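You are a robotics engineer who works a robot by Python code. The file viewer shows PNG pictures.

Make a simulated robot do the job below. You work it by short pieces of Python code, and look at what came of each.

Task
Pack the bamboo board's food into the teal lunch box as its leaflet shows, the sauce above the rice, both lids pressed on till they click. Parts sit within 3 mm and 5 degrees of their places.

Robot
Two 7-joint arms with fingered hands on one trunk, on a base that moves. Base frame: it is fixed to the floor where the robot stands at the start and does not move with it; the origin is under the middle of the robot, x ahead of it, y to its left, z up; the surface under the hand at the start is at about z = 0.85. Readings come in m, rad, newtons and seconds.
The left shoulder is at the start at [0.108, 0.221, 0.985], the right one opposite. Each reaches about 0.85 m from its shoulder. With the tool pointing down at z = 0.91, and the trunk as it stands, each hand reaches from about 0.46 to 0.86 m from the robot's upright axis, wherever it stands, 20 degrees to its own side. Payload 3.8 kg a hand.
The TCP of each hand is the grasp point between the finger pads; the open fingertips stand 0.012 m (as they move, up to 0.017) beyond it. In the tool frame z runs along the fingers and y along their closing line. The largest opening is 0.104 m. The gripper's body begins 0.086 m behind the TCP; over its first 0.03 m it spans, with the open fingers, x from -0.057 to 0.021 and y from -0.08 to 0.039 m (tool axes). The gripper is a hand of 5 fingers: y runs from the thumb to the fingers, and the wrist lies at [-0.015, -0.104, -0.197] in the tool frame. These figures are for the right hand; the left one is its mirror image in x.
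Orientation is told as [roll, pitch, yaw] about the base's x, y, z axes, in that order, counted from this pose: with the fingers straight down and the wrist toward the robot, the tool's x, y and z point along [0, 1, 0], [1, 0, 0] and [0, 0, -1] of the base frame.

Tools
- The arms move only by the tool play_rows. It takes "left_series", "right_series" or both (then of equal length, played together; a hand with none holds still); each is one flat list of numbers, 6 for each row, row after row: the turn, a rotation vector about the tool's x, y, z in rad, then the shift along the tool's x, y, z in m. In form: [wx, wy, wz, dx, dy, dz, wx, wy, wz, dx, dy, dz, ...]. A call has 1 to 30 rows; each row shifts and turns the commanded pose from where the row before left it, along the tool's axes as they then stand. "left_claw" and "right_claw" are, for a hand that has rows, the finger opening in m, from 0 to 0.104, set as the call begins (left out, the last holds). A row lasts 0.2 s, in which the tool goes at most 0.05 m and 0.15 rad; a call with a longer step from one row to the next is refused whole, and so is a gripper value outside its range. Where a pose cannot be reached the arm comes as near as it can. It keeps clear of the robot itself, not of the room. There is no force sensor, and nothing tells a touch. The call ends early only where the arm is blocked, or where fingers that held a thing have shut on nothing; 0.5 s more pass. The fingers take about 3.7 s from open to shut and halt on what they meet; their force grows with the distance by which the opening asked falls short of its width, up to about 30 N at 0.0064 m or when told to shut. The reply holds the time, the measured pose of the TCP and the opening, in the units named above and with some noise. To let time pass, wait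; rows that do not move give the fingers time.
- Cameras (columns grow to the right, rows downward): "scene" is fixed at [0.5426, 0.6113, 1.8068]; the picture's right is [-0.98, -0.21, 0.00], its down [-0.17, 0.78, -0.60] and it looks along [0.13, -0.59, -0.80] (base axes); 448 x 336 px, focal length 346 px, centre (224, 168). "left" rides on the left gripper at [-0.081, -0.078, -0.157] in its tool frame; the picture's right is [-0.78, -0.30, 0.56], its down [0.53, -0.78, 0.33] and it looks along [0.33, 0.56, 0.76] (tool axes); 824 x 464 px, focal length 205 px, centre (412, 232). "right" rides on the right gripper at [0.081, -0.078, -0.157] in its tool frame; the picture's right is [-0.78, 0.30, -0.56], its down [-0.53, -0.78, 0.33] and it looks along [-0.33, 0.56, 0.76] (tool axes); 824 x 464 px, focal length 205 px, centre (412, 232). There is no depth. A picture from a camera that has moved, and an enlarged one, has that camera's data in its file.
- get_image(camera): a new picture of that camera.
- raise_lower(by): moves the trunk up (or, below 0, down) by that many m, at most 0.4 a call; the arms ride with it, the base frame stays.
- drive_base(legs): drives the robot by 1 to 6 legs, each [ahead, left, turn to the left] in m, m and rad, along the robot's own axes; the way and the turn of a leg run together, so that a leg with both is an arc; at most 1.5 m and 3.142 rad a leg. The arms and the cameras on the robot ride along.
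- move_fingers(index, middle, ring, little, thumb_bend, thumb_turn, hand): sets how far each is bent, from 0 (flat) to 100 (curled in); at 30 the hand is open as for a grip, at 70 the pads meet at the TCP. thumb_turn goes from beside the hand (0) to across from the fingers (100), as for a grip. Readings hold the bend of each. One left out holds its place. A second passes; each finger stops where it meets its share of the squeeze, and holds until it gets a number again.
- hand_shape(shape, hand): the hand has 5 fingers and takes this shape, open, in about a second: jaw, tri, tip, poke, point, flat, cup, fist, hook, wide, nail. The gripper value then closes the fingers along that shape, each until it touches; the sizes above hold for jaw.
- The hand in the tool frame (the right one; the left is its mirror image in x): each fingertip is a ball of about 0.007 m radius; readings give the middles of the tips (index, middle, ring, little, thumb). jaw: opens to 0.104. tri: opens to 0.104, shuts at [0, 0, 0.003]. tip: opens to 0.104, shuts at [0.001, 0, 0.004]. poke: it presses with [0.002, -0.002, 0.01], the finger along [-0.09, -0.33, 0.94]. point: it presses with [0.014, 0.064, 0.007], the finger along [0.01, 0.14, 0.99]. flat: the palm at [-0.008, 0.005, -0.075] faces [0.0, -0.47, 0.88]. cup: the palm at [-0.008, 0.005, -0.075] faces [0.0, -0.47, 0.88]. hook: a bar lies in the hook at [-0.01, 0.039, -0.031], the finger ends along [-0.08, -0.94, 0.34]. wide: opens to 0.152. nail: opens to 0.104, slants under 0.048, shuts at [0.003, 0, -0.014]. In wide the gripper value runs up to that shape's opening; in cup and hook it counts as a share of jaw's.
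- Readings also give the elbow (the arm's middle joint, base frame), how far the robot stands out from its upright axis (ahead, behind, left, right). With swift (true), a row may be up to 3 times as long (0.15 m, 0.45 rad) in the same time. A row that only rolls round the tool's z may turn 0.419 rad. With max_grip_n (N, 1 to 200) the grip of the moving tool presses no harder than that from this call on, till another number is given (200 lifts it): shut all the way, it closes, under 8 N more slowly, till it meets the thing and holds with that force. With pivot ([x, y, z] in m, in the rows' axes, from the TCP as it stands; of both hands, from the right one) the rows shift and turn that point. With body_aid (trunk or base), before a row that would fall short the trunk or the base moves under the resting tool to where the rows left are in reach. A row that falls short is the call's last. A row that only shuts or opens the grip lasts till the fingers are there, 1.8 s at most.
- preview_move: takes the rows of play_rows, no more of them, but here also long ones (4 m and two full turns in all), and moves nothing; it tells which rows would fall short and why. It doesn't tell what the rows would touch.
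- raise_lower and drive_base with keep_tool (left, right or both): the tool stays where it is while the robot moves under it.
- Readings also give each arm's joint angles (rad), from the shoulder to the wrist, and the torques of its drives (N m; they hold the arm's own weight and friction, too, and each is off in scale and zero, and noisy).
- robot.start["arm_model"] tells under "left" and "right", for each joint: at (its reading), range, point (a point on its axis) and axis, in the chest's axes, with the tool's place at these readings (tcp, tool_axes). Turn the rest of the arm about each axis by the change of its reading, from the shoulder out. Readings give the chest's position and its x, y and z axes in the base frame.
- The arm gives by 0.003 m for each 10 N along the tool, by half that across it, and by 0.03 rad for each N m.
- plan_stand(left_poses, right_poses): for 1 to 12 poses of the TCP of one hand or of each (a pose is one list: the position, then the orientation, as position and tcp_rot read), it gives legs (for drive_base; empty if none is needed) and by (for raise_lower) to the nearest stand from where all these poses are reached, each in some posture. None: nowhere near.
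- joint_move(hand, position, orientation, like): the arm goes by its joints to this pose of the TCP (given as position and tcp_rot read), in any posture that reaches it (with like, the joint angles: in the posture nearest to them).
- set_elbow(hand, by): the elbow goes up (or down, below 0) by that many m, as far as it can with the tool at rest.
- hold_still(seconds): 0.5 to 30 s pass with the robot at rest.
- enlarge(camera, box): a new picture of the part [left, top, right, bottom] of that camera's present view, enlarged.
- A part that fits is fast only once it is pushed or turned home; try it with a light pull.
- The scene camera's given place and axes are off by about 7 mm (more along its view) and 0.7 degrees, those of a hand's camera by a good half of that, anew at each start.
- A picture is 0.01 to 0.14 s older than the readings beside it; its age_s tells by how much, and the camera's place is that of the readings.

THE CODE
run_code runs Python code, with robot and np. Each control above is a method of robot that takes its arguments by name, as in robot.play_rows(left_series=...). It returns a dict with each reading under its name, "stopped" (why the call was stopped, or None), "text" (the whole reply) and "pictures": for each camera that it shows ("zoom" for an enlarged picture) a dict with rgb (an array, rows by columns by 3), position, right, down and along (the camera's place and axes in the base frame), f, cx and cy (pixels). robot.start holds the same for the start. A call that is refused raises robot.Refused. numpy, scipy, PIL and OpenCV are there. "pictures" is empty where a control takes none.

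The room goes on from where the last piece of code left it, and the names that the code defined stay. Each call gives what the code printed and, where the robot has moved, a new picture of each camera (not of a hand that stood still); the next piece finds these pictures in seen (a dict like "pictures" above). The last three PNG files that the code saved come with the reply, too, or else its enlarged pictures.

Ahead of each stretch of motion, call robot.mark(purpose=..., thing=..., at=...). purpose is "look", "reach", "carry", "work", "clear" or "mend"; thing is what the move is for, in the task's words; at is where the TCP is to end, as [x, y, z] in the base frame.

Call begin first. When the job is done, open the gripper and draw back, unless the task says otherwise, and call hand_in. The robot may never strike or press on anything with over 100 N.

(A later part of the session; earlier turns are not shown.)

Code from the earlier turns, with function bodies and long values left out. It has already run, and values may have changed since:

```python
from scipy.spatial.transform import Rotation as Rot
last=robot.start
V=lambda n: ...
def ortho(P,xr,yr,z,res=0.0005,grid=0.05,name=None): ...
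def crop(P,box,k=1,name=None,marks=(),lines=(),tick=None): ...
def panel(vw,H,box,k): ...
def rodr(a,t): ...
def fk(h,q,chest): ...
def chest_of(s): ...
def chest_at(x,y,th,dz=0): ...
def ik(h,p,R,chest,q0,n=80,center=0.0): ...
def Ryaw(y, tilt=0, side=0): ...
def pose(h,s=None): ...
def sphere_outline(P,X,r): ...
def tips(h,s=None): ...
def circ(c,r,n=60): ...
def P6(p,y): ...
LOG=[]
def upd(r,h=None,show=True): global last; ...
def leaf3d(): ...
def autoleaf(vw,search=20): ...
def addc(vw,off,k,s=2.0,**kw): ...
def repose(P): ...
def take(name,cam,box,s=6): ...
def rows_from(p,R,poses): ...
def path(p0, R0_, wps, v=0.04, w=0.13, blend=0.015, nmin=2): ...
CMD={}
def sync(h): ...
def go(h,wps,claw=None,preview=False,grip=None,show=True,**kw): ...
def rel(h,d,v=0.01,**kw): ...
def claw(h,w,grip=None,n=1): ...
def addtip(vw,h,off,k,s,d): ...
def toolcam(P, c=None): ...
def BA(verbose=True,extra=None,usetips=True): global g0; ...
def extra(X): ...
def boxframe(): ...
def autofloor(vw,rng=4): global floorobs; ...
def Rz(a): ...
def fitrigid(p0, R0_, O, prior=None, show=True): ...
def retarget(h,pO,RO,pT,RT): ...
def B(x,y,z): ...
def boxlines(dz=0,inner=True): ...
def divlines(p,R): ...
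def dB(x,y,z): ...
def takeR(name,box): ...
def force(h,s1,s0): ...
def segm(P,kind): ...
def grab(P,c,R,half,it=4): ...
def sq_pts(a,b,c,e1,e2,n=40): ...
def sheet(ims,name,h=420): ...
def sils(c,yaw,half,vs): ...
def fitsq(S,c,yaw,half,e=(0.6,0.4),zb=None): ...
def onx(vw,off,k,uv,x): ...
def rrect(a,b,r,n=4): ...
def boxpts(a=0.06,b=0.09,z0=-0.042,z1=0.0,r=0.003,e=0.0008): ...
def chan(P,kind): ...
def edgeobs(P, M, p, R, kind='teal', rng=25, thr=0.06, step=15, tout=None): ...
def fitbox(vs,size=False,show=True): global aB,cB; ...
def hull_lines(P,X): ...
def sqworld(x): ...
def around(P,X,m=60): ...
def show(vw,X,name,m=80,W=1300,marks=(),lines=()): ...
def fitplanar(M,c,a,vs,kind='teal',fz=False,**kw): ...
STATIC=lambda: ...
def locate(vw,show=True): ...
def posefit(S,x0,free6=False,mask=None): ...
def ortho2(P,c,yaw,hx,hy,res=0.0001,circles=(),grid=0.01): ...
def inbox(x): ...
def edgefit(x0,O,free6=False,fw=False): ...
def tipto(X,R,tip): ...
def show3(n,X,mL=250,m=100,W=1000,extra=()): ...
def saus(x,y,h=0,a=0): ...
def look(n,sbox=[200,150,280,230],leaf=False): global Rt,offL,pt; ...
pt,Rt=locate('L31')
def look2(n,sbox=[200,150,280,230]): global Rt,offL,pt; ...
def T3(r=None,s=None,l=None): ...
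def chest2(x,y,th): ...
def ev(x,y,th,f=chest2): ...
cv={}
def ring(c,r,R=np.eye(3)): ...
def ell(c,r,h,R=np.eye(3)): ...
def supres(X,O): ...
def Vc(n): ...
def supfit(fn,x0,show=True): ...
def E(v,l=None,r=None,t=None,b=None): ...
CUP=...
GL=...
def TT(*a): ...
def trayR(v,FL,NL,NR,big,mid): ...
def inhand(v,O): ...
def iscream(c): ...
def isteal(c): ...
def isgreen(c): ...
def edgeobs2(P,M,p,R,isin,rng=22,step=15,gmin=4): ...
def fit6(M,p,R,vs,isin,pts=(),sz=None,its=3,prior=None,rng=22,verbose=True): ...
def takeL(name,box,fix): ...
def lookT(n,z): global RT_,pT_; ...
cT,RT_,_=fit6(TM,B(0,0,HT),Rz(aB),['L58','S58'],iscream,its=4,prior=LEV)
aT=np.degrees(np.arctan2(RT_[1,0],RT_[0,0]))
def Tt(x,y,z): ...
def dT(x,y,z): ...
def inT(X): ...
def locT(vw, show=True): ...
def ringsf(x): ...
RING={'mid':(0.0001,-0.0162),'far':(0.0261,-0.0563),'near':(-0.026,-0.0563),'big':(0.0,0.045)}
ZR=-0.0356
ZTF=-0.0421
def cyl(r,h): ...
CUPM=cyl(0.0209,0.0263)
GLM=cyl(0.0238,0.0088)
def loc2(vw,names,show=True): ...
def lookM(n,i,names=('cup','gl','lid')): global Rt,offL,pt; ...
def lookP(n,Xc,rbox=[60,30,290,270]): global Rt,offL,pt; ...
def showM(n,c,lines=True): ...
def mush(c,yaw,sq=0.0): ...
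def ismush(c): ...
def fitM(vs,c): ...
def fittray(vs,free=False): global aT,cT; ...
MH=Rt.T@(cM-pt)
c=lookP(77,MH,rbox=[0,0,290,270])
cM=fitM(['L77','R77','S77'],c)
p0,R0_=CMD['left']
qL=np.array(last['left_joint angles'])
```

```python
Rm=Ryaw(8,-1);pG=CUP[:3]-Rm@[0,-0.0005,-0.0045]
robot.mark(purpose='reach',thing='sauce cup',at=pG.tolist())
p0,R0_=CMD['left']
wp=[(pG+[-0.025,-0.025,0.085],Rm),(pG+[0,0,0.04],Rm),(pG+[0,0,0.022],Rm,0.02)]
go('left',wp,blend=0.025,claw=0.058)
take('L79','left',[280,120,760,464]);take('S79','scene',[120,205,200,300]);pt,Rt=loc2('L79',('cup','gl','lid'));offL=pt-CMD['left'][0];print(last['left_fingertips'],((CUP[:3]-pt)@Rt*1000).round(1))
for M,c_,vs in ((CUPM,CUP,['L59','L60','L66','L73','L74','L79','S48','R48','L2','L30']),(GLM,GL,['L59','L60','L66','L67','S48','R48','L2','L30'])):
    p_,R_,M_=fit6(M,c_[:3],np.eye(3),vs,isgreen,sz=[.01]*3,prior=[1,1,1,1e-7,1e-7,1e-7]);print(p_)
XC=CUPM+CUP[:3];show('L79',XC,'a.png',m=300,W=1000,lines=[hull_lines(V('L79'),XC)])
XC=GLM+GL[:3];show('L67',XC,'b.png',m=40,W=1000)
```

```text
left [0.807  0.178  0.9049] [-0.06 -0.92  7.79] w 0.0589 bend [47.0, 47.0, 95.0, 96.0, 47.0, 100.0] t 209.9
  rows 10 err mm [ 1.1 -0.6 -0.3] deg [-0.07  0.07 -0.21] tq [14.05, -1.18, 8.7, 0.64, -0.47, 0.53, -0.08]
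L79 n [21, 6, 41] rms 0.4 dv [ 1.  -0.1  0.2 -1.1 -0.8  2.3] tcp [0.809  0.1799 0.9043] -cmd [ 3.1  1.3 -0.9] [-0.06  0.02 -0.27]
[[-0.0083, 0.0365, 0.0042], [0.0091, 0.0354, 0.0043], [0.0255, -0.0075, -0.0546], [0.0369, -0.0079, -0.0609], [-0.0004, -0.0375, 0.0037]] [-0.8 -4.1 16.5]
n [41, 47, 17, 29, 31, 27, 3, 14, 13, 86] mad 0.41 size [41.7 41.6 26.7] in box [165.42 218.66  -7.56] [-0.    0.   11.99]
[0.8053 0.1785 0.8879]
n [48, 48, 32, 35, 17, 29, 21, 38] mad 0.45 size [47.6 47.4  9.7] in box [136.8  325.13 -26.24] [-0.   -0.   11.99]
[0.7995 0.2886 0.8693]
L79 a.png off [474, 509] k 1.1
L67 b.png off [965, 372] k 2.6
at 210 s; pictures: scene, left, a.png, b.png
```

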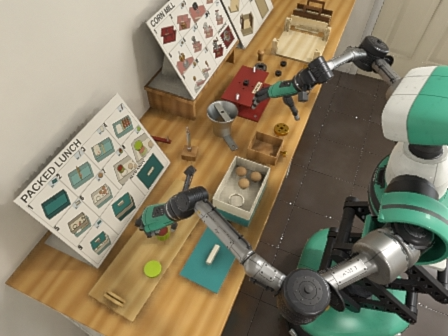

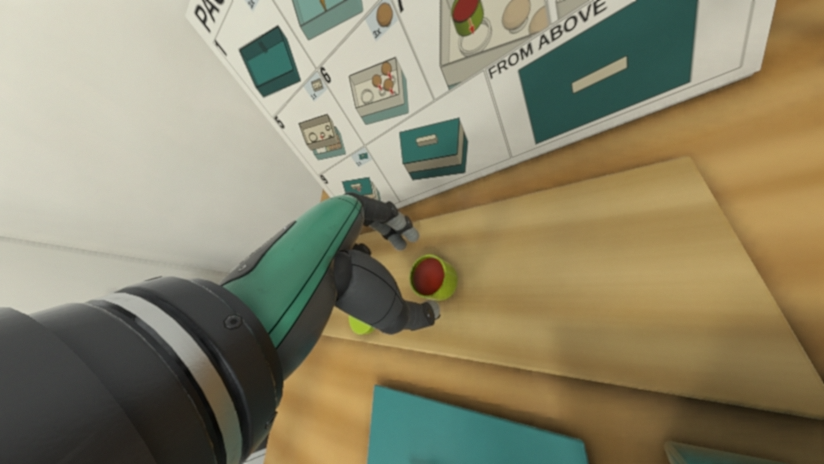

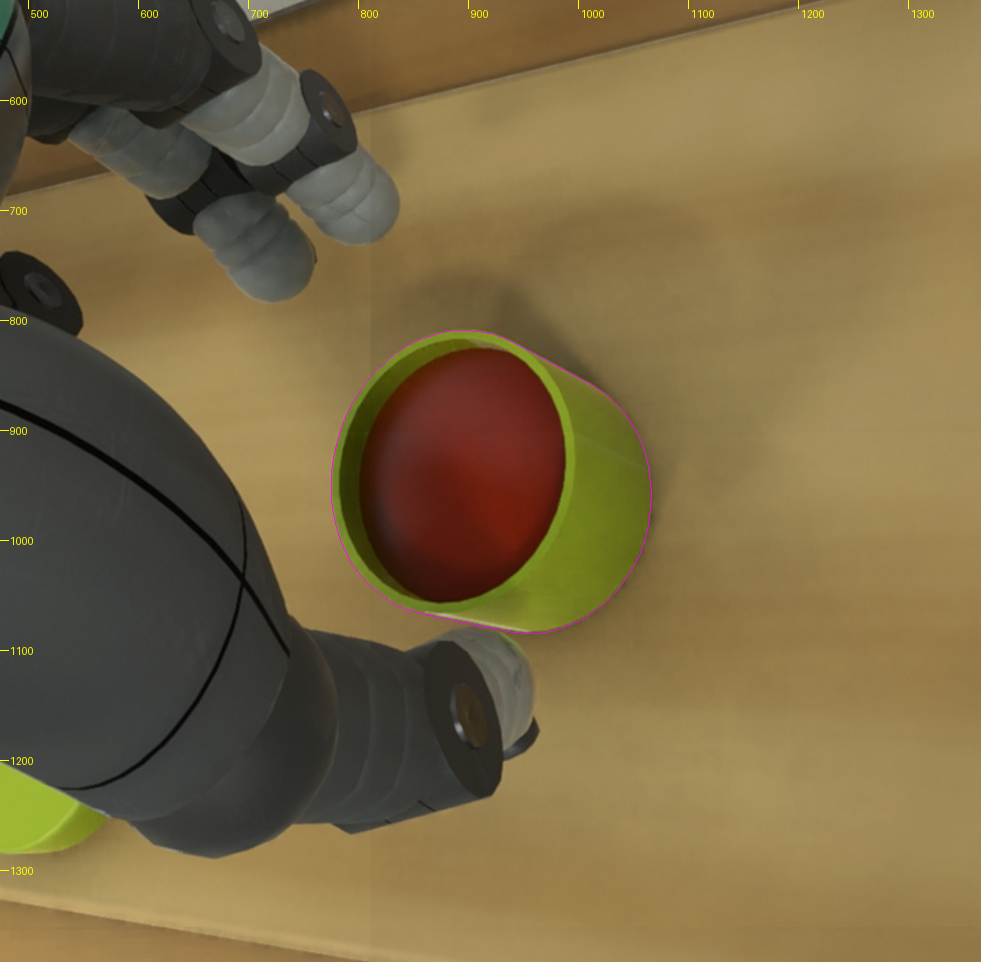

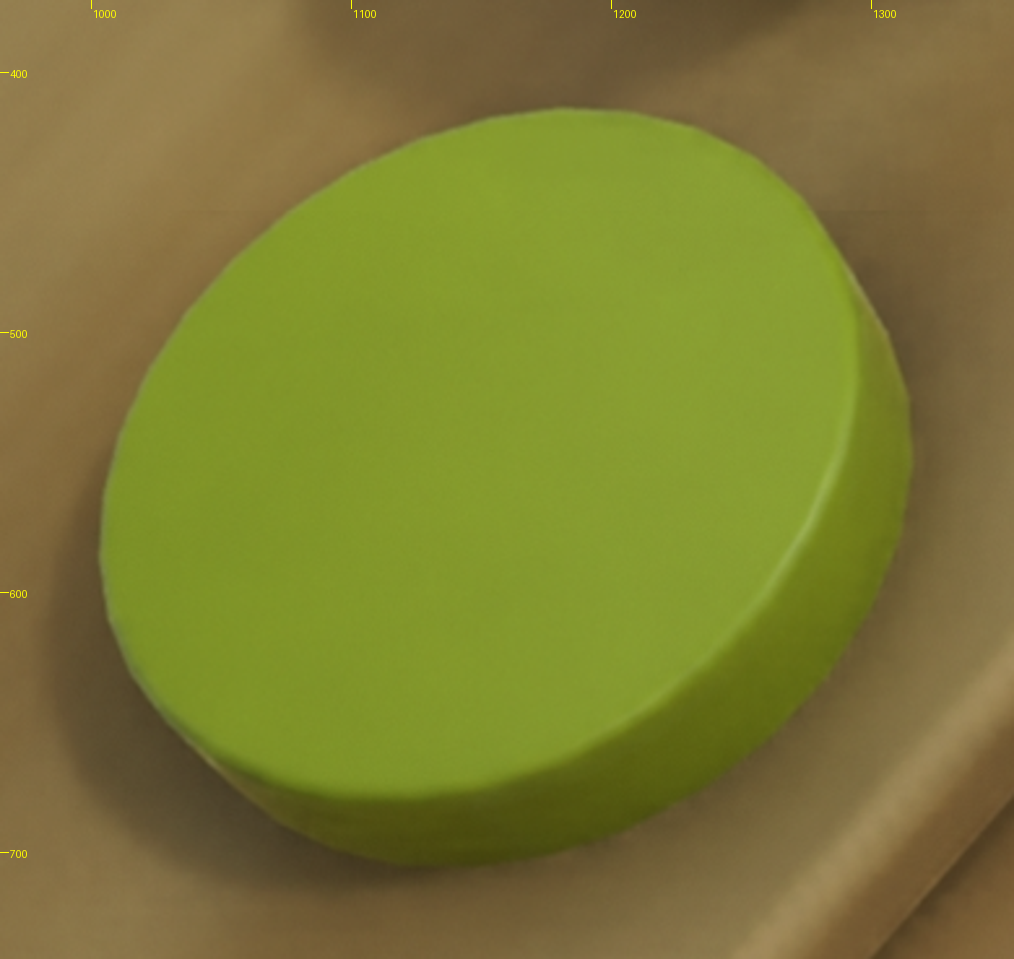

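```python
CUPM=cyl(0.02083,0.0267);GLM=cyl(0.02375,0.0097)
go('left',[(pG-offL*[0.85,0.7,0.8],Rm)],v=0.008)
claw('left',0.025,grip=6)
def fitcyl(M,p,R,vs,lab='',**k):
    p,R,_=fit6(M,p,R,vs,isgreen,prior=[1,1,1,0.01,0.01,1e-7],verbose=False,**k);ax=Rz(-aT)@R[:,2]
    print(lab,vs,'top',inT(p),'bottom',inT(p+R@[0,0,M[:,2].min()]),'lean deg',np.degrees(ax[:2]).round(2));return p,R
take('L80','left',[280,120,760,464]);pt,Rt=loc2('L80',('gl','lid'))
pC,RC=fitcyl(CUPM,CUP[:3],np.eye(3),['L80']);print(pC,((pC-pt)@Rt*1000).round(1))
XC=CUPM@RC.T+pC;show('L80',XC,'a.png',m=200,W=1000,lines=[hull_lines(V('L80'),XC)])
```

```text
left [0.8043 0.1776 0.8838] [-0.06 -1.09  7.73] w 0.0589 bend [47.0, 47.0, 95.0, 96.0, 47.0, 100.0] t 210.9
  rows 3 err mm [ 1.  -0.1 -0.1] deg [-0.04 -0.1  -0.27] tq [14.03, -0.2, 8.89, 0.84, -0.44, 0.49, -0.08]
left [0.8043 0.1778 0.8839] [-0.06 -1.09  7.73] w 0.0351 bend [57.0, 57.0, 98.0, 99.0, 56.0, 100.0] t 212.2
  tips [[-0.009, 0.0241, 0.004], [0.0094, 0.0243, 0.0042], [0.0244, -0.0059, -0.0599], [0.036, -0.0078, -0.0654], [-0.0004, -0.0269, 0.003]]
L80 n [10, 40] rms 0.34 dv [ 0.7  0.2  0.4 -0.5 -0.5  0.9] tcp [0.8055 0.1781 0.8834] -cmd [ 2.1  0.4 -0.5] [-0.07 -0.11 -0.38]
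 ['L80'] top [165.09 219.84 -54.31] bottom [165.41 220.11 -81.01] lean deg [-0.69 -0.57]
[0.8044 0.1779 0.8879] [-0.1 -1.  -4.4]
L80 a.png off [490, 562] k 1.4
at 212 s; pictures: scene, left, a.png
```

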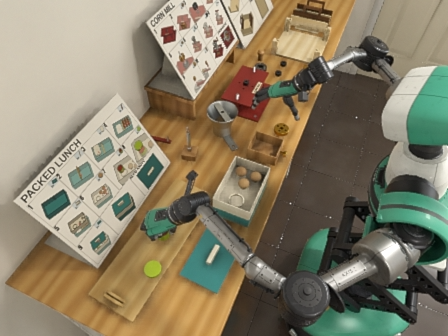

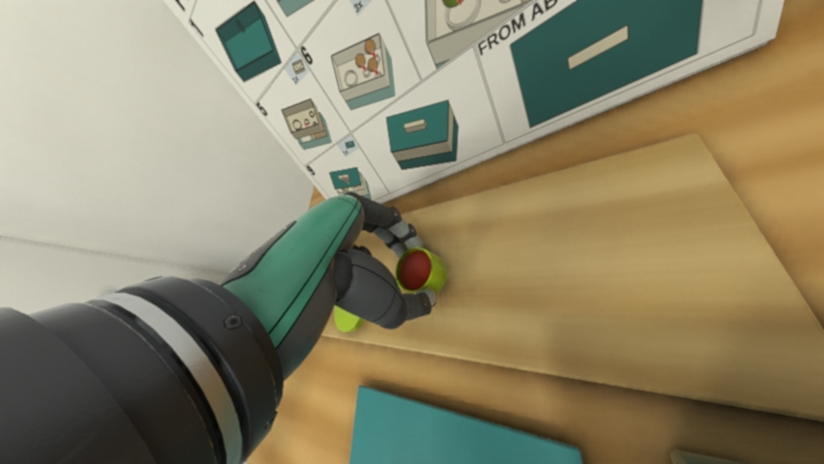

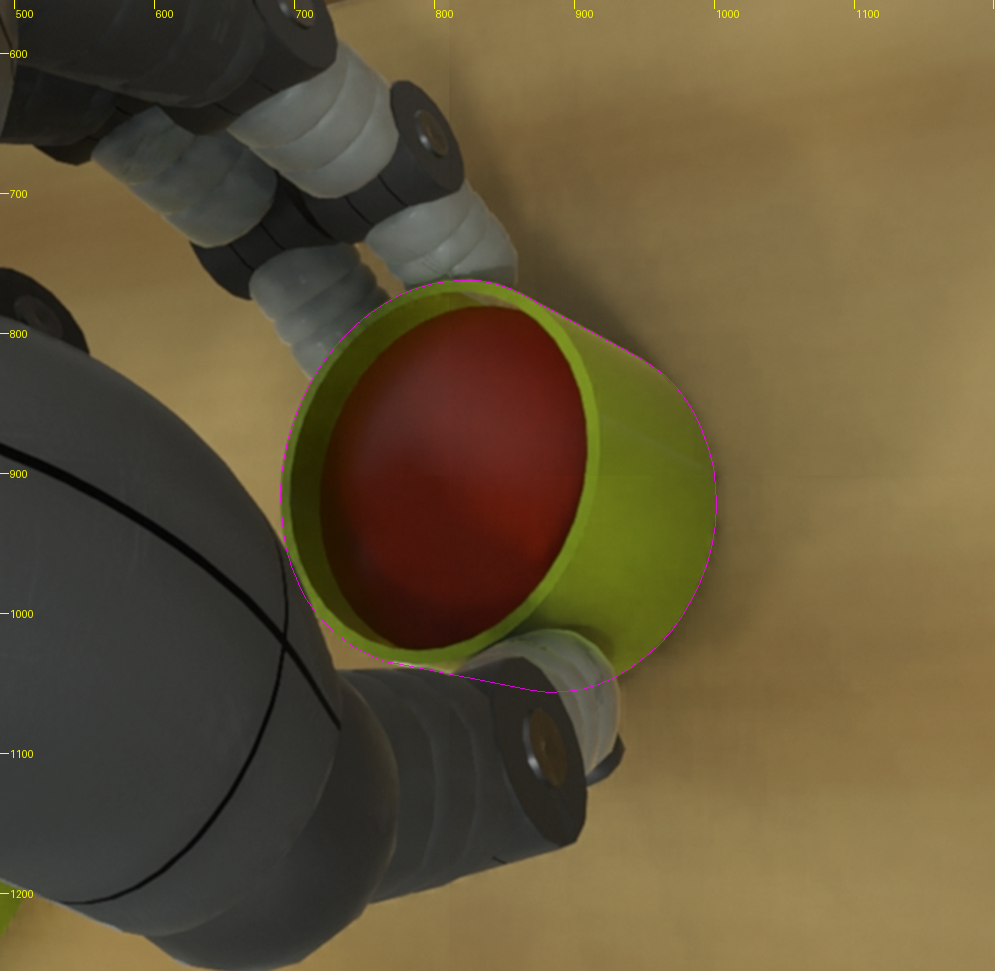

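```python
CH=np.array([-0.0001,-0.001,-0.0044])
robot.mark(purpose='carry',thing='sauce cup',at=(Tt(*RING['big'],ZTF+0.0267)-Rm@CH).tolist())
pF=Tt(*RING['big'],0.003)-Rm@CH+[0.0008,0,0];p0,R0_=CMD['left']
wp=[(p0+[0,0,0.035],R0_,0.012),(np.r_[p0[:2]+0.25*(pF-p0)[:2],0.99],Rm),(np.r_[pF[:2]+0.01*(p0-pF)[:2],0.993],Rm),(pF,Rm,0.015)]
go('left',wp,blend=0.02,v=0.03)
def lookC(n,M,H,R=np.eye(3),lines=True):
    global pC,RC
    c=lookP(n,H,rbox=[0,0,290,270]);vs=[k+str(n) for k in 'LRS']
    fitcyl(M,c,R,vs[:1]);pC,RC=fitcyl(M,c,R,vs,its=4);print('in tool',((pC-pt)@Rt*1000).round(2))
    XC=M@RC.T+pC
    for v,nm,m in zip(vs,['a.png','b.png','c.png'],[150,120,60]): cv[v]=show(v,XC,nm,m=m,W=1000,lines=[hull_lines(V(v),XC),ring(Tt(*RING['big'],ZR),0.0215)] if lines else [])
lookC(81,CUPM,CH)
```

```text
left [0.6076 0.0432 0.9413] [-0.06 -1.09  7.73] w 0.0346 bend [57.0, 57.0, 100.0, 100.0, 56.0, 100.0] t 216.1
  rows 17 err mm [-0.2  0.9  0.5] deg [-0.04 -0.1  -0.27] tq [10.55, -1.2, 7.88, -0.29, -0.79, -0.09, -0.02]
L81 n 137 mad 0.08 dv [-0.7  1.8  0.3 -0.3 -0.3  0.7] tcp in tray [ 1.84 46.82 -1.27] -cmd [0.3 1.1 0.1] [-0.14 -0.01 -0.32]
held centre in tray [ 0.86 46.37  3.12] tips [[27.63, 46.59, -4.83], [-23.25, 37.28, -4.73]]
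 ['L81'] top [ 0.72 46.08  2.98] bottom [  1.16  46.58 -23.71] lean deg [-0.95 -1.07]
 ['L81', 'R81', 'S81'] top [ 0.63 45.94  2.85] bottom [  1.15  46.78 -23.83] lean deg [-1.11 -1.81]
in tool [-0.42 -1.37 -4.14]
L81 a.png off [841, 793] k 1.6
R81 b.png off [-792, -136] k 0.8
S81 c.png off [116, 256] k 4.6
at 216 s; pictures: scene, left, a.png, b.png, c.png
```

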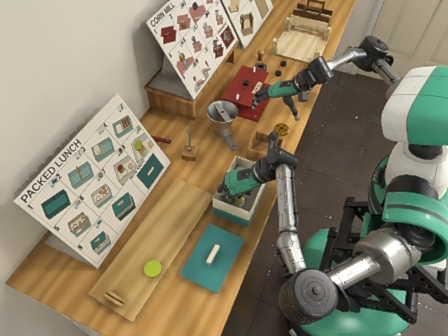

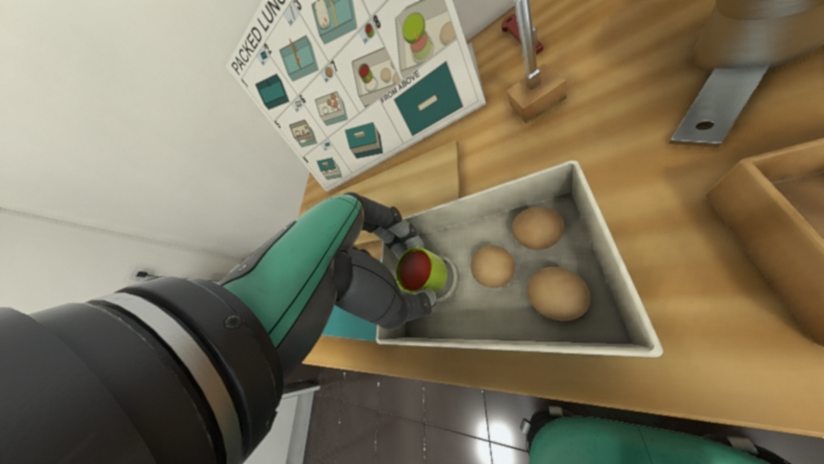

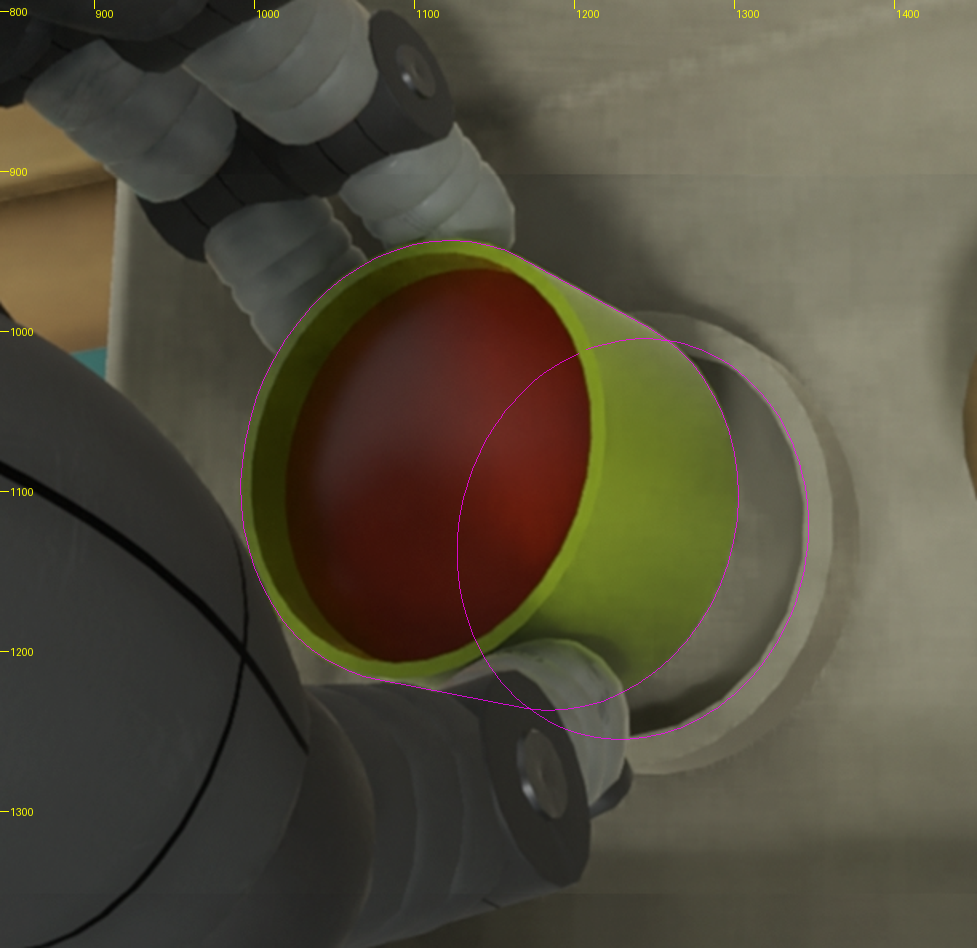

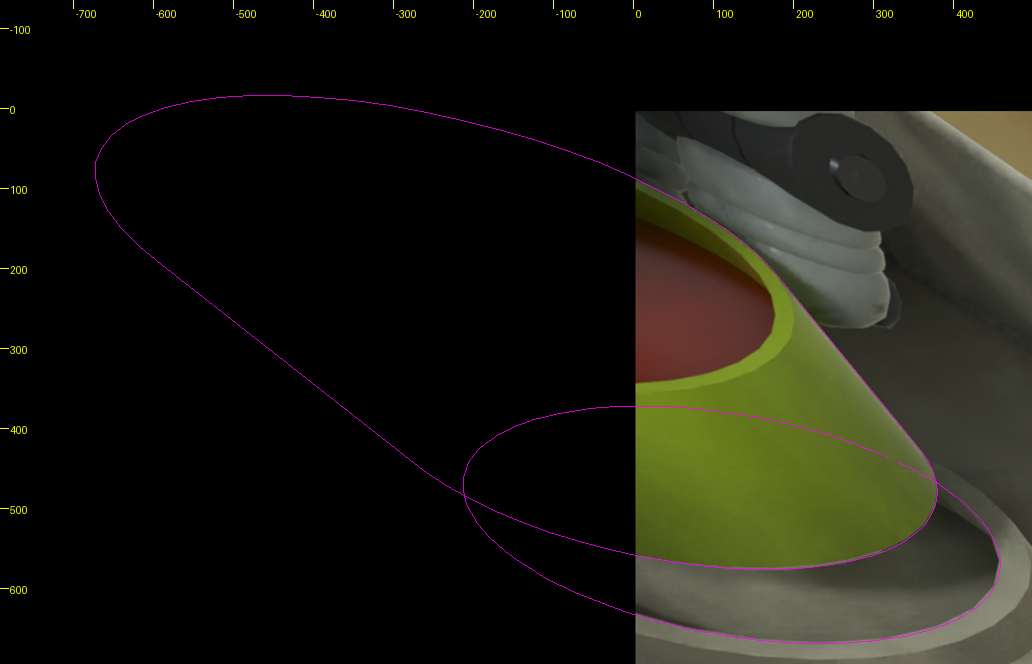

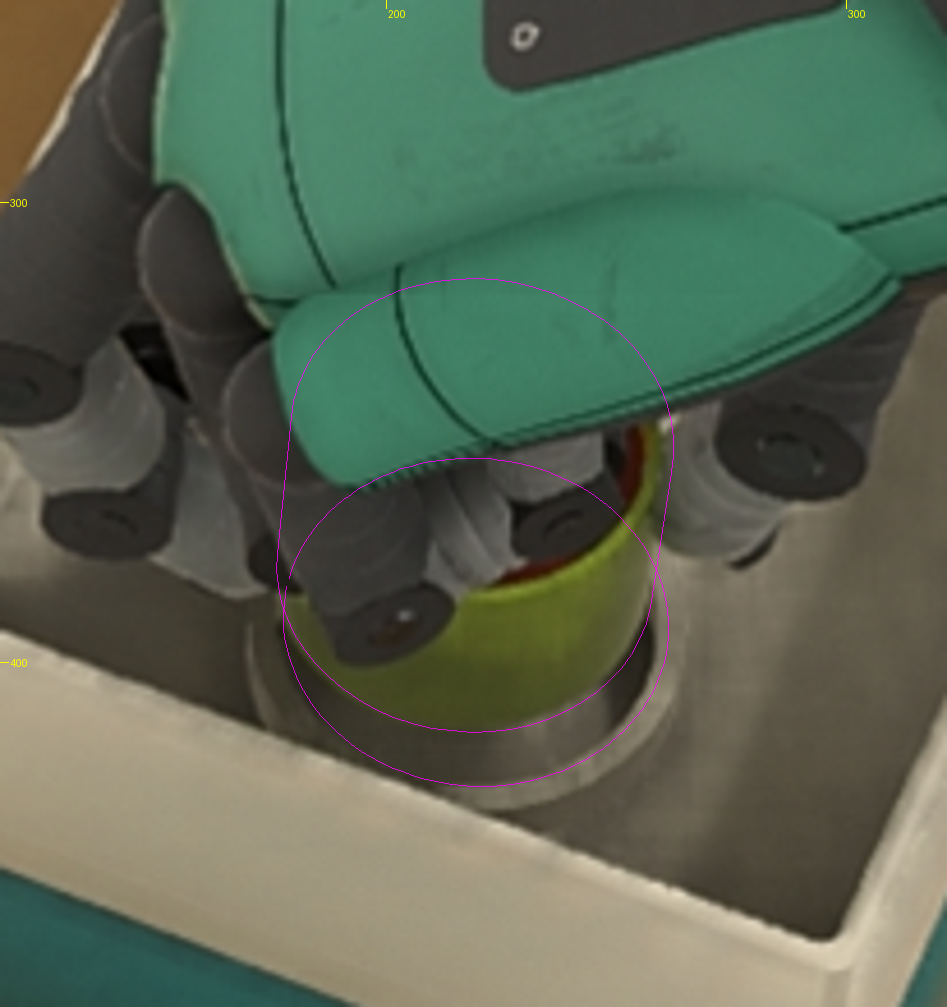

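```python
CH=Rt.T@(pC-pt)
pb=pC+RC@[0,0,-0.0267];Rh=Rot.from_rotvec(Rot.from_matrix(RC).as_rotvec()*0.5).as_matrix()
go('left',[retarget('left',pb,Rh,Tt(0.0002,0.0456,-0.0334),np.eye(3))],v=0.005)
lookC(82,CUPM,CH)
```

```text
left [0.6067 0.0424 0.9318] [-0.63 -0.06  7.68] w 0.0355 bend [57.0, 57.0, 100.0, 100.0, 55.0, 100.0] t 216.9
  rows 3 err mm [-0.2  0.8  0.6] deg [ 0.01  0.11 -0.33] tq [10.86, -1.81, 8.0, -0.38, -0.76, 0.08, -0.02]
L82 n 135 mad 0.09 dv [-1.   1.9 -0.8  0.5 -0.6  0.9] tcp in tray [  1.31  45.14 -11.43] -cmd [ 0.3  0.3 -0.5] [-0.08  0.2  -0.31]
held centre in tray [ 0.15 44.32 -7.28] tips [[27.05, 44.86, -15.34], [-23.72, 33.78, -13.78]]
 ['L82'] top [ 0.46 43.98 -6.44] bottom [ -0.53  43.12 -33.11] lean deg [2.12 1.85]
 ['L82', 'R82', 'S82'] top [ 0.15 43.2  -6.75] bottom [ -0.05  43.78 -33.44] lean deg [ 0.43 -1.24]
in tool [-1.48 -1.76 -4.66]
L82 a.png off [844, 791] k 1.6
R82 b.png off [-622, 2] k 0.8
S82 c.png off [120, 263] k 4.6
at 217 s; pictures: scene, left, a.png, b.png, c.png
```

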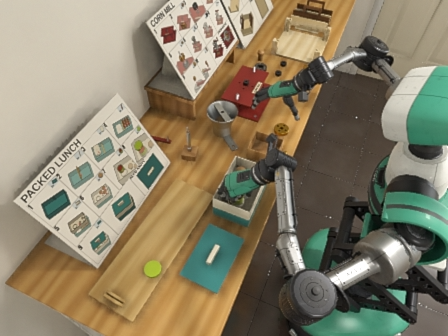

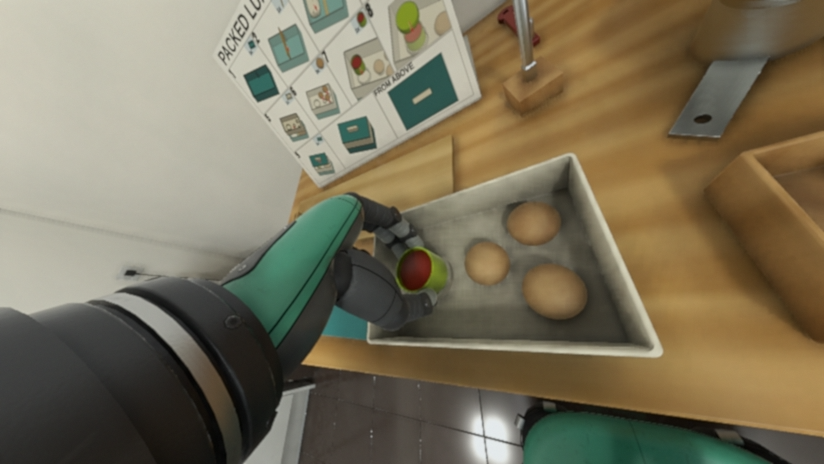

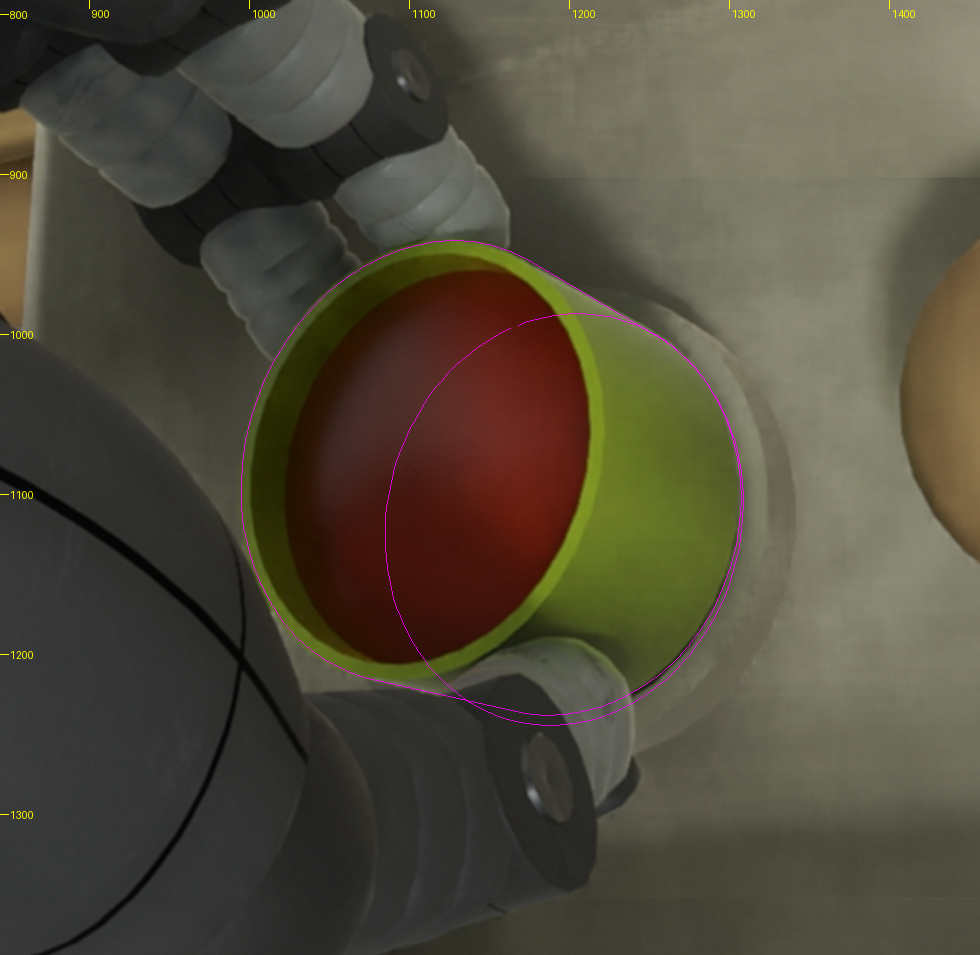

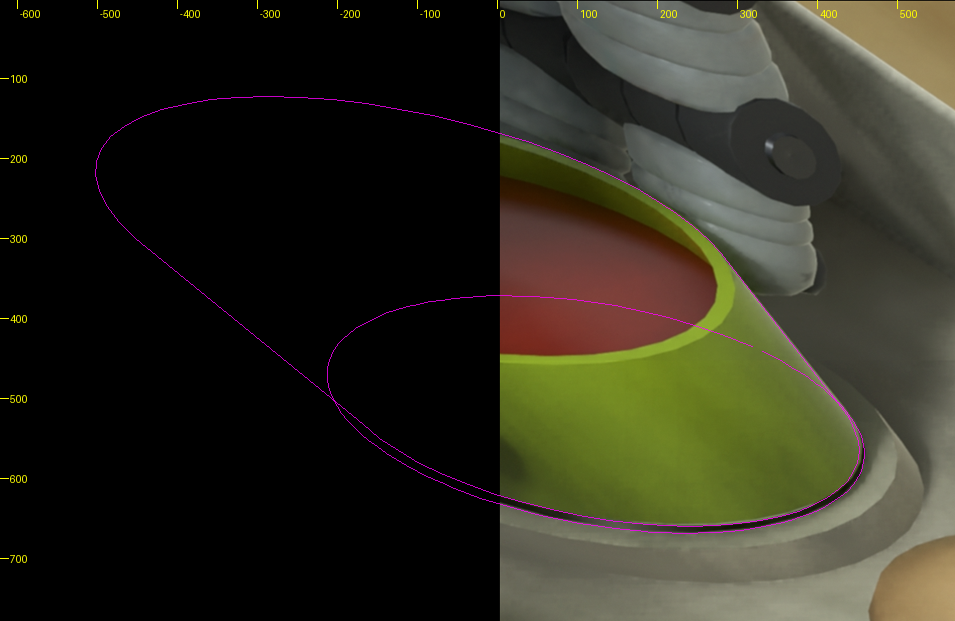

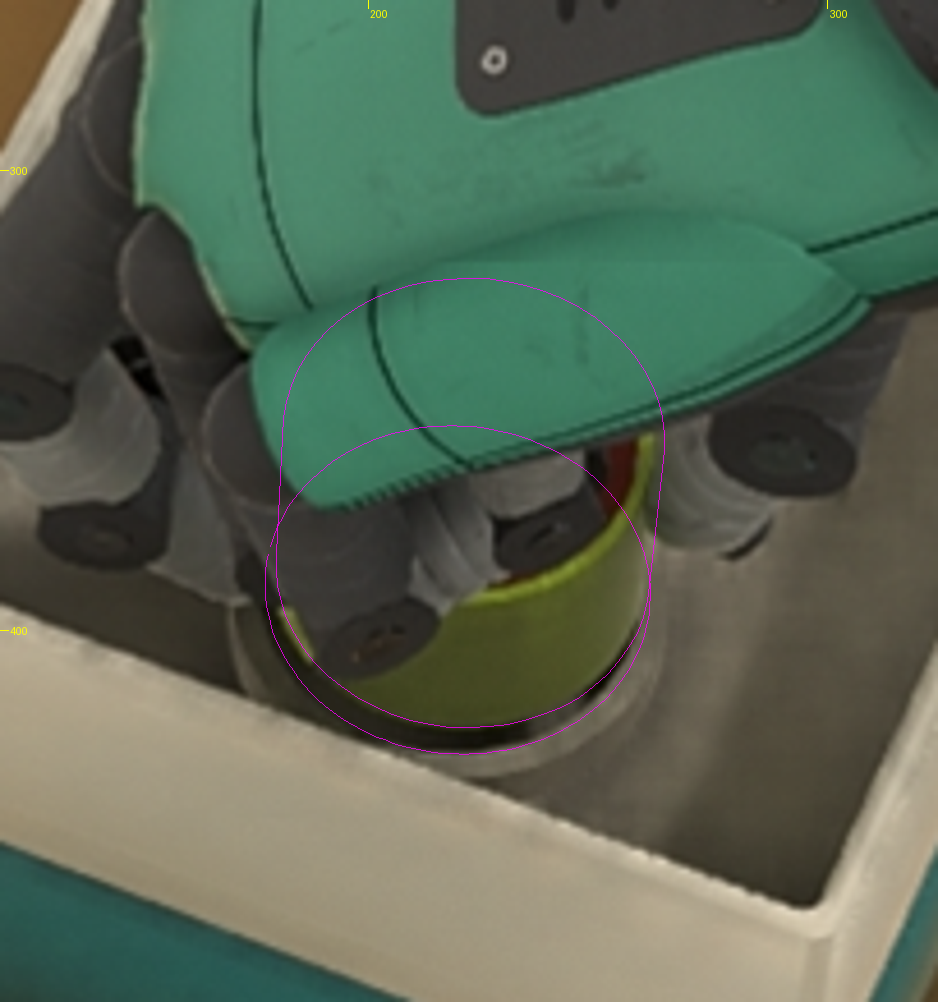

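```python
CH=Rt.T@(pC-pt)
rel('left',dT(0.0,0.0008,-0.0008),v=0.002)
lookC(83,CUPM,CH)
```

```text
left [0.6064 0.042  0.9306] [-0.63 -0.17  7.68] w 0.0348 bend [57.0, 57.0, 100.0, 100.0, 55.0, 100.0] t 217.8
  rows 2 err mm [-0.7 -0.4  0.2] deg [ 0.03 -0.   -0.33] tq [10.56, -1.47, 7.75, -0.48, -0.74, -0.02, -0.02]
L83 n 136 mad 0.09 dv [-1.4  2.  -0.  -0.4 -0.7  0.8] tcp in tray [  1.15  45.4  -12.14] -cmd [ 0.1 -0.2 -0.4] [-0.07  0.13 -0.31]
held centre in tray [-0.01 43.46 -7.46] tips [[26.9, 45.12, -16.02], [-23.98, 34.64, -14.44]]
 ['L83'] top [-0.15 44.01 -7.42] bottom [ -0.08  43.88 -34.12] lean deg [-0.15  0.29]
 ['L83', 'R83', 'S83'] top [-0.15 43.76 -7.86] bottom [ -0.02  44.37 -34.56] lean deg [-0.29 -1.31]
in tool [-1.15 -1.79 -4.26]
L83 a.png off [844, 793] k 1.6
R83 b.png off [-619, 9] k 0.8
S83 c.png off [119, 265] k 4.6
at 218 s; pictures: scene, a.png, b.png, c.png
```

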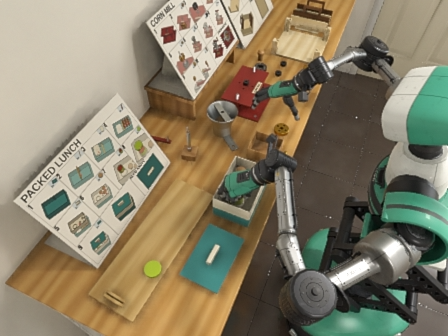

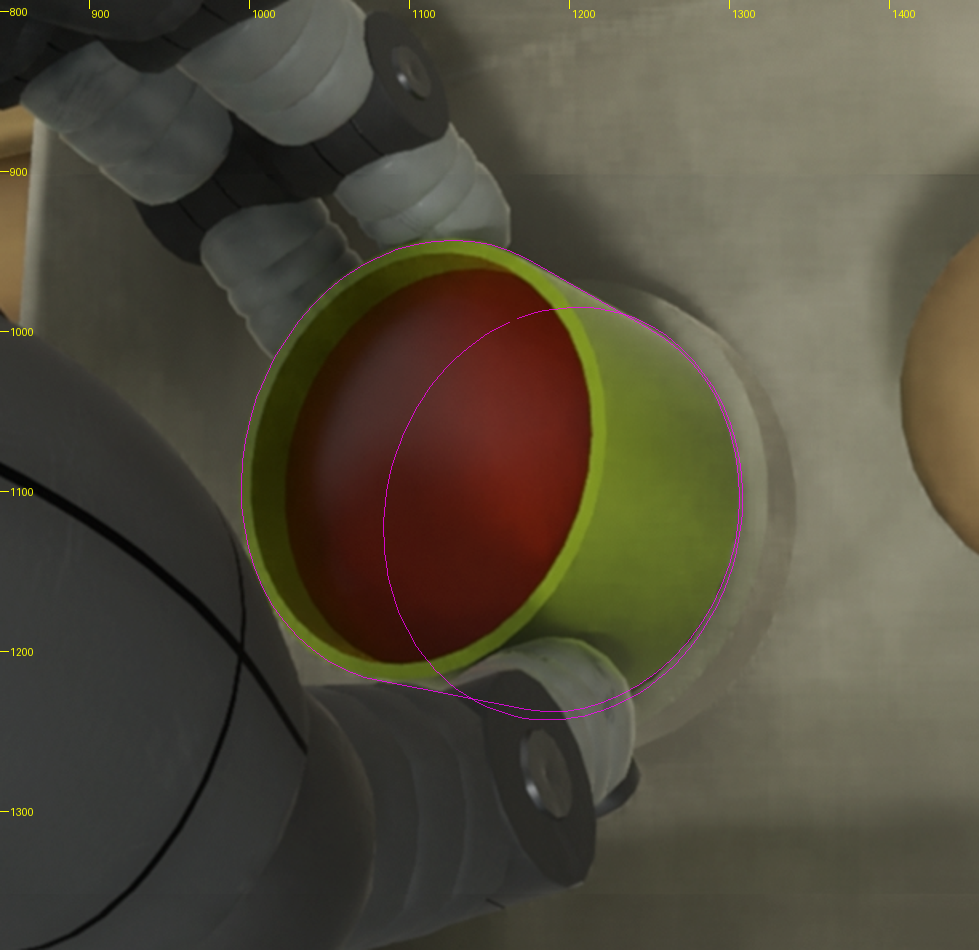

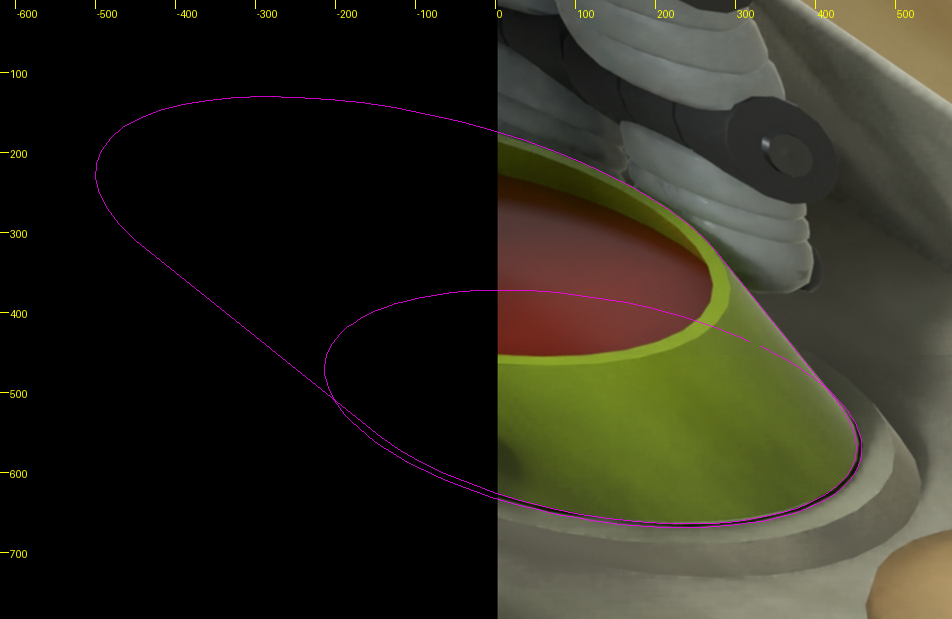

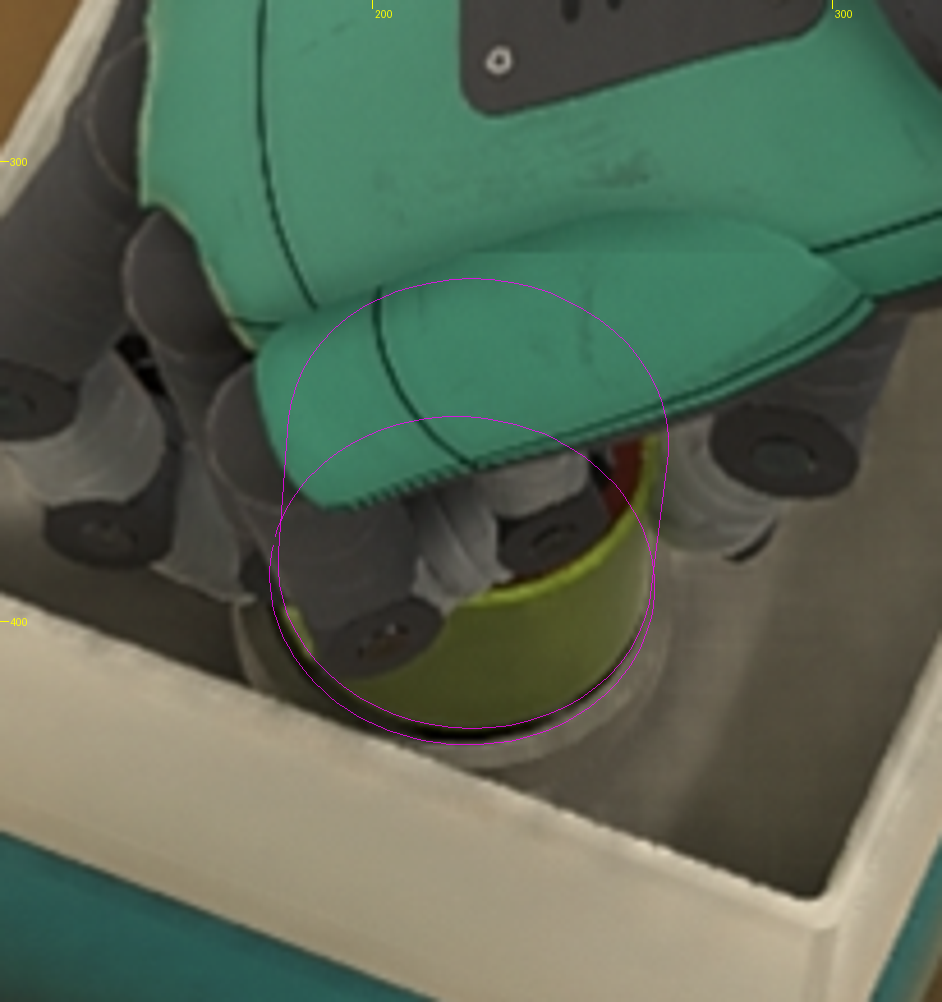

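```python
import inspect
print(CMD['left'], pose('left'))
print(cT,np.degrees(aT) if abs(aT)<3.2 else aT)
```

```text
(array([0.6071, 0.0424, 0.9304]), array([[-0.1393,  0.9902,  0.0044],
       [ 0.9902,  0.1393, -0.0109],
       [-0.0114,  0.0029, -0.9999]])) (array([0.6064, 0.042 , 0.9306]), array([[-0.1336,  0.991 ,  0.0044],
       [ 0.991 ,  0.1336, -0.0105],
       [-0.011 ,  0.003 , -0.9999]]))
[ 0.5964 -0.0019  0.9422] -12.258519439498242
at 218 s; pictures: none, as the robot has not moved
```

```python
lookC(84,CUPM,CH)
print(inT(pC), inT(pC+RC@np.array([0,0,CUPM[:,2].min()])), CUPM[:,2].min(), last['left_opening'] if 'left_opening' in last else [k for k in last])
```

```text
L84 n 136 mad 0.08 dv [-1.4  2.  -0.  -0.4 -0.7  0.8] tcp in tray [  1.15  45.4  -12.14] -cmd [ 0.1 -0.2 -0.4] [-0.07  0.13 -0.31]
held centre in tray [-0.01 43.46 -7.46] tips [[26.9, 45.12, -16.02], [-23.98, 34.64, -14.44]]
 ['L84'] top [-0.13 44.01 -7.46] bottom [ -0.12  43.94 -34.16] lean deg [-0.03  0.16]
 ['L84', 'R84', 'S84'] top [-0.06 44.03 -8.06] bottom [  0.11  44.3  -34.76] lean deg [-0.35 -0.58]
in tool [-0.93 -1.6  -4.07]
L84 a.png off [845, 793] k 1.6
R84 b.png off [-616, 12] k 0.8
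S84 c.png off [119, 265] k 4.6
[-0.06 44.03 -8.06] [  0.11  44.3  -34.76] -0.0267 ['stopped', 'text', 'clock', 'left_position', 'left_tcp_rot', 'left_gripper_width', 'left_shape', 'left_bend', 'left_fingertips', 'left_joint angles', 'left_joint torques', 'left_elbow', 'right_position', 'right_tcp_rot', 'right_gripper_width', 'right_shape', 'right_bend', 'right_fingertips', 'right_joint angles', 'right_joint torques', 'right_elbow', "left joints allow a turn about the tool's z of", 'trunk travel left (down, up)', 'robot x, y, heading', 'stands out', 'chest position', 'chest axes', 'pictures']
at 218 s; pictures: a.png, b.png, c.png
```

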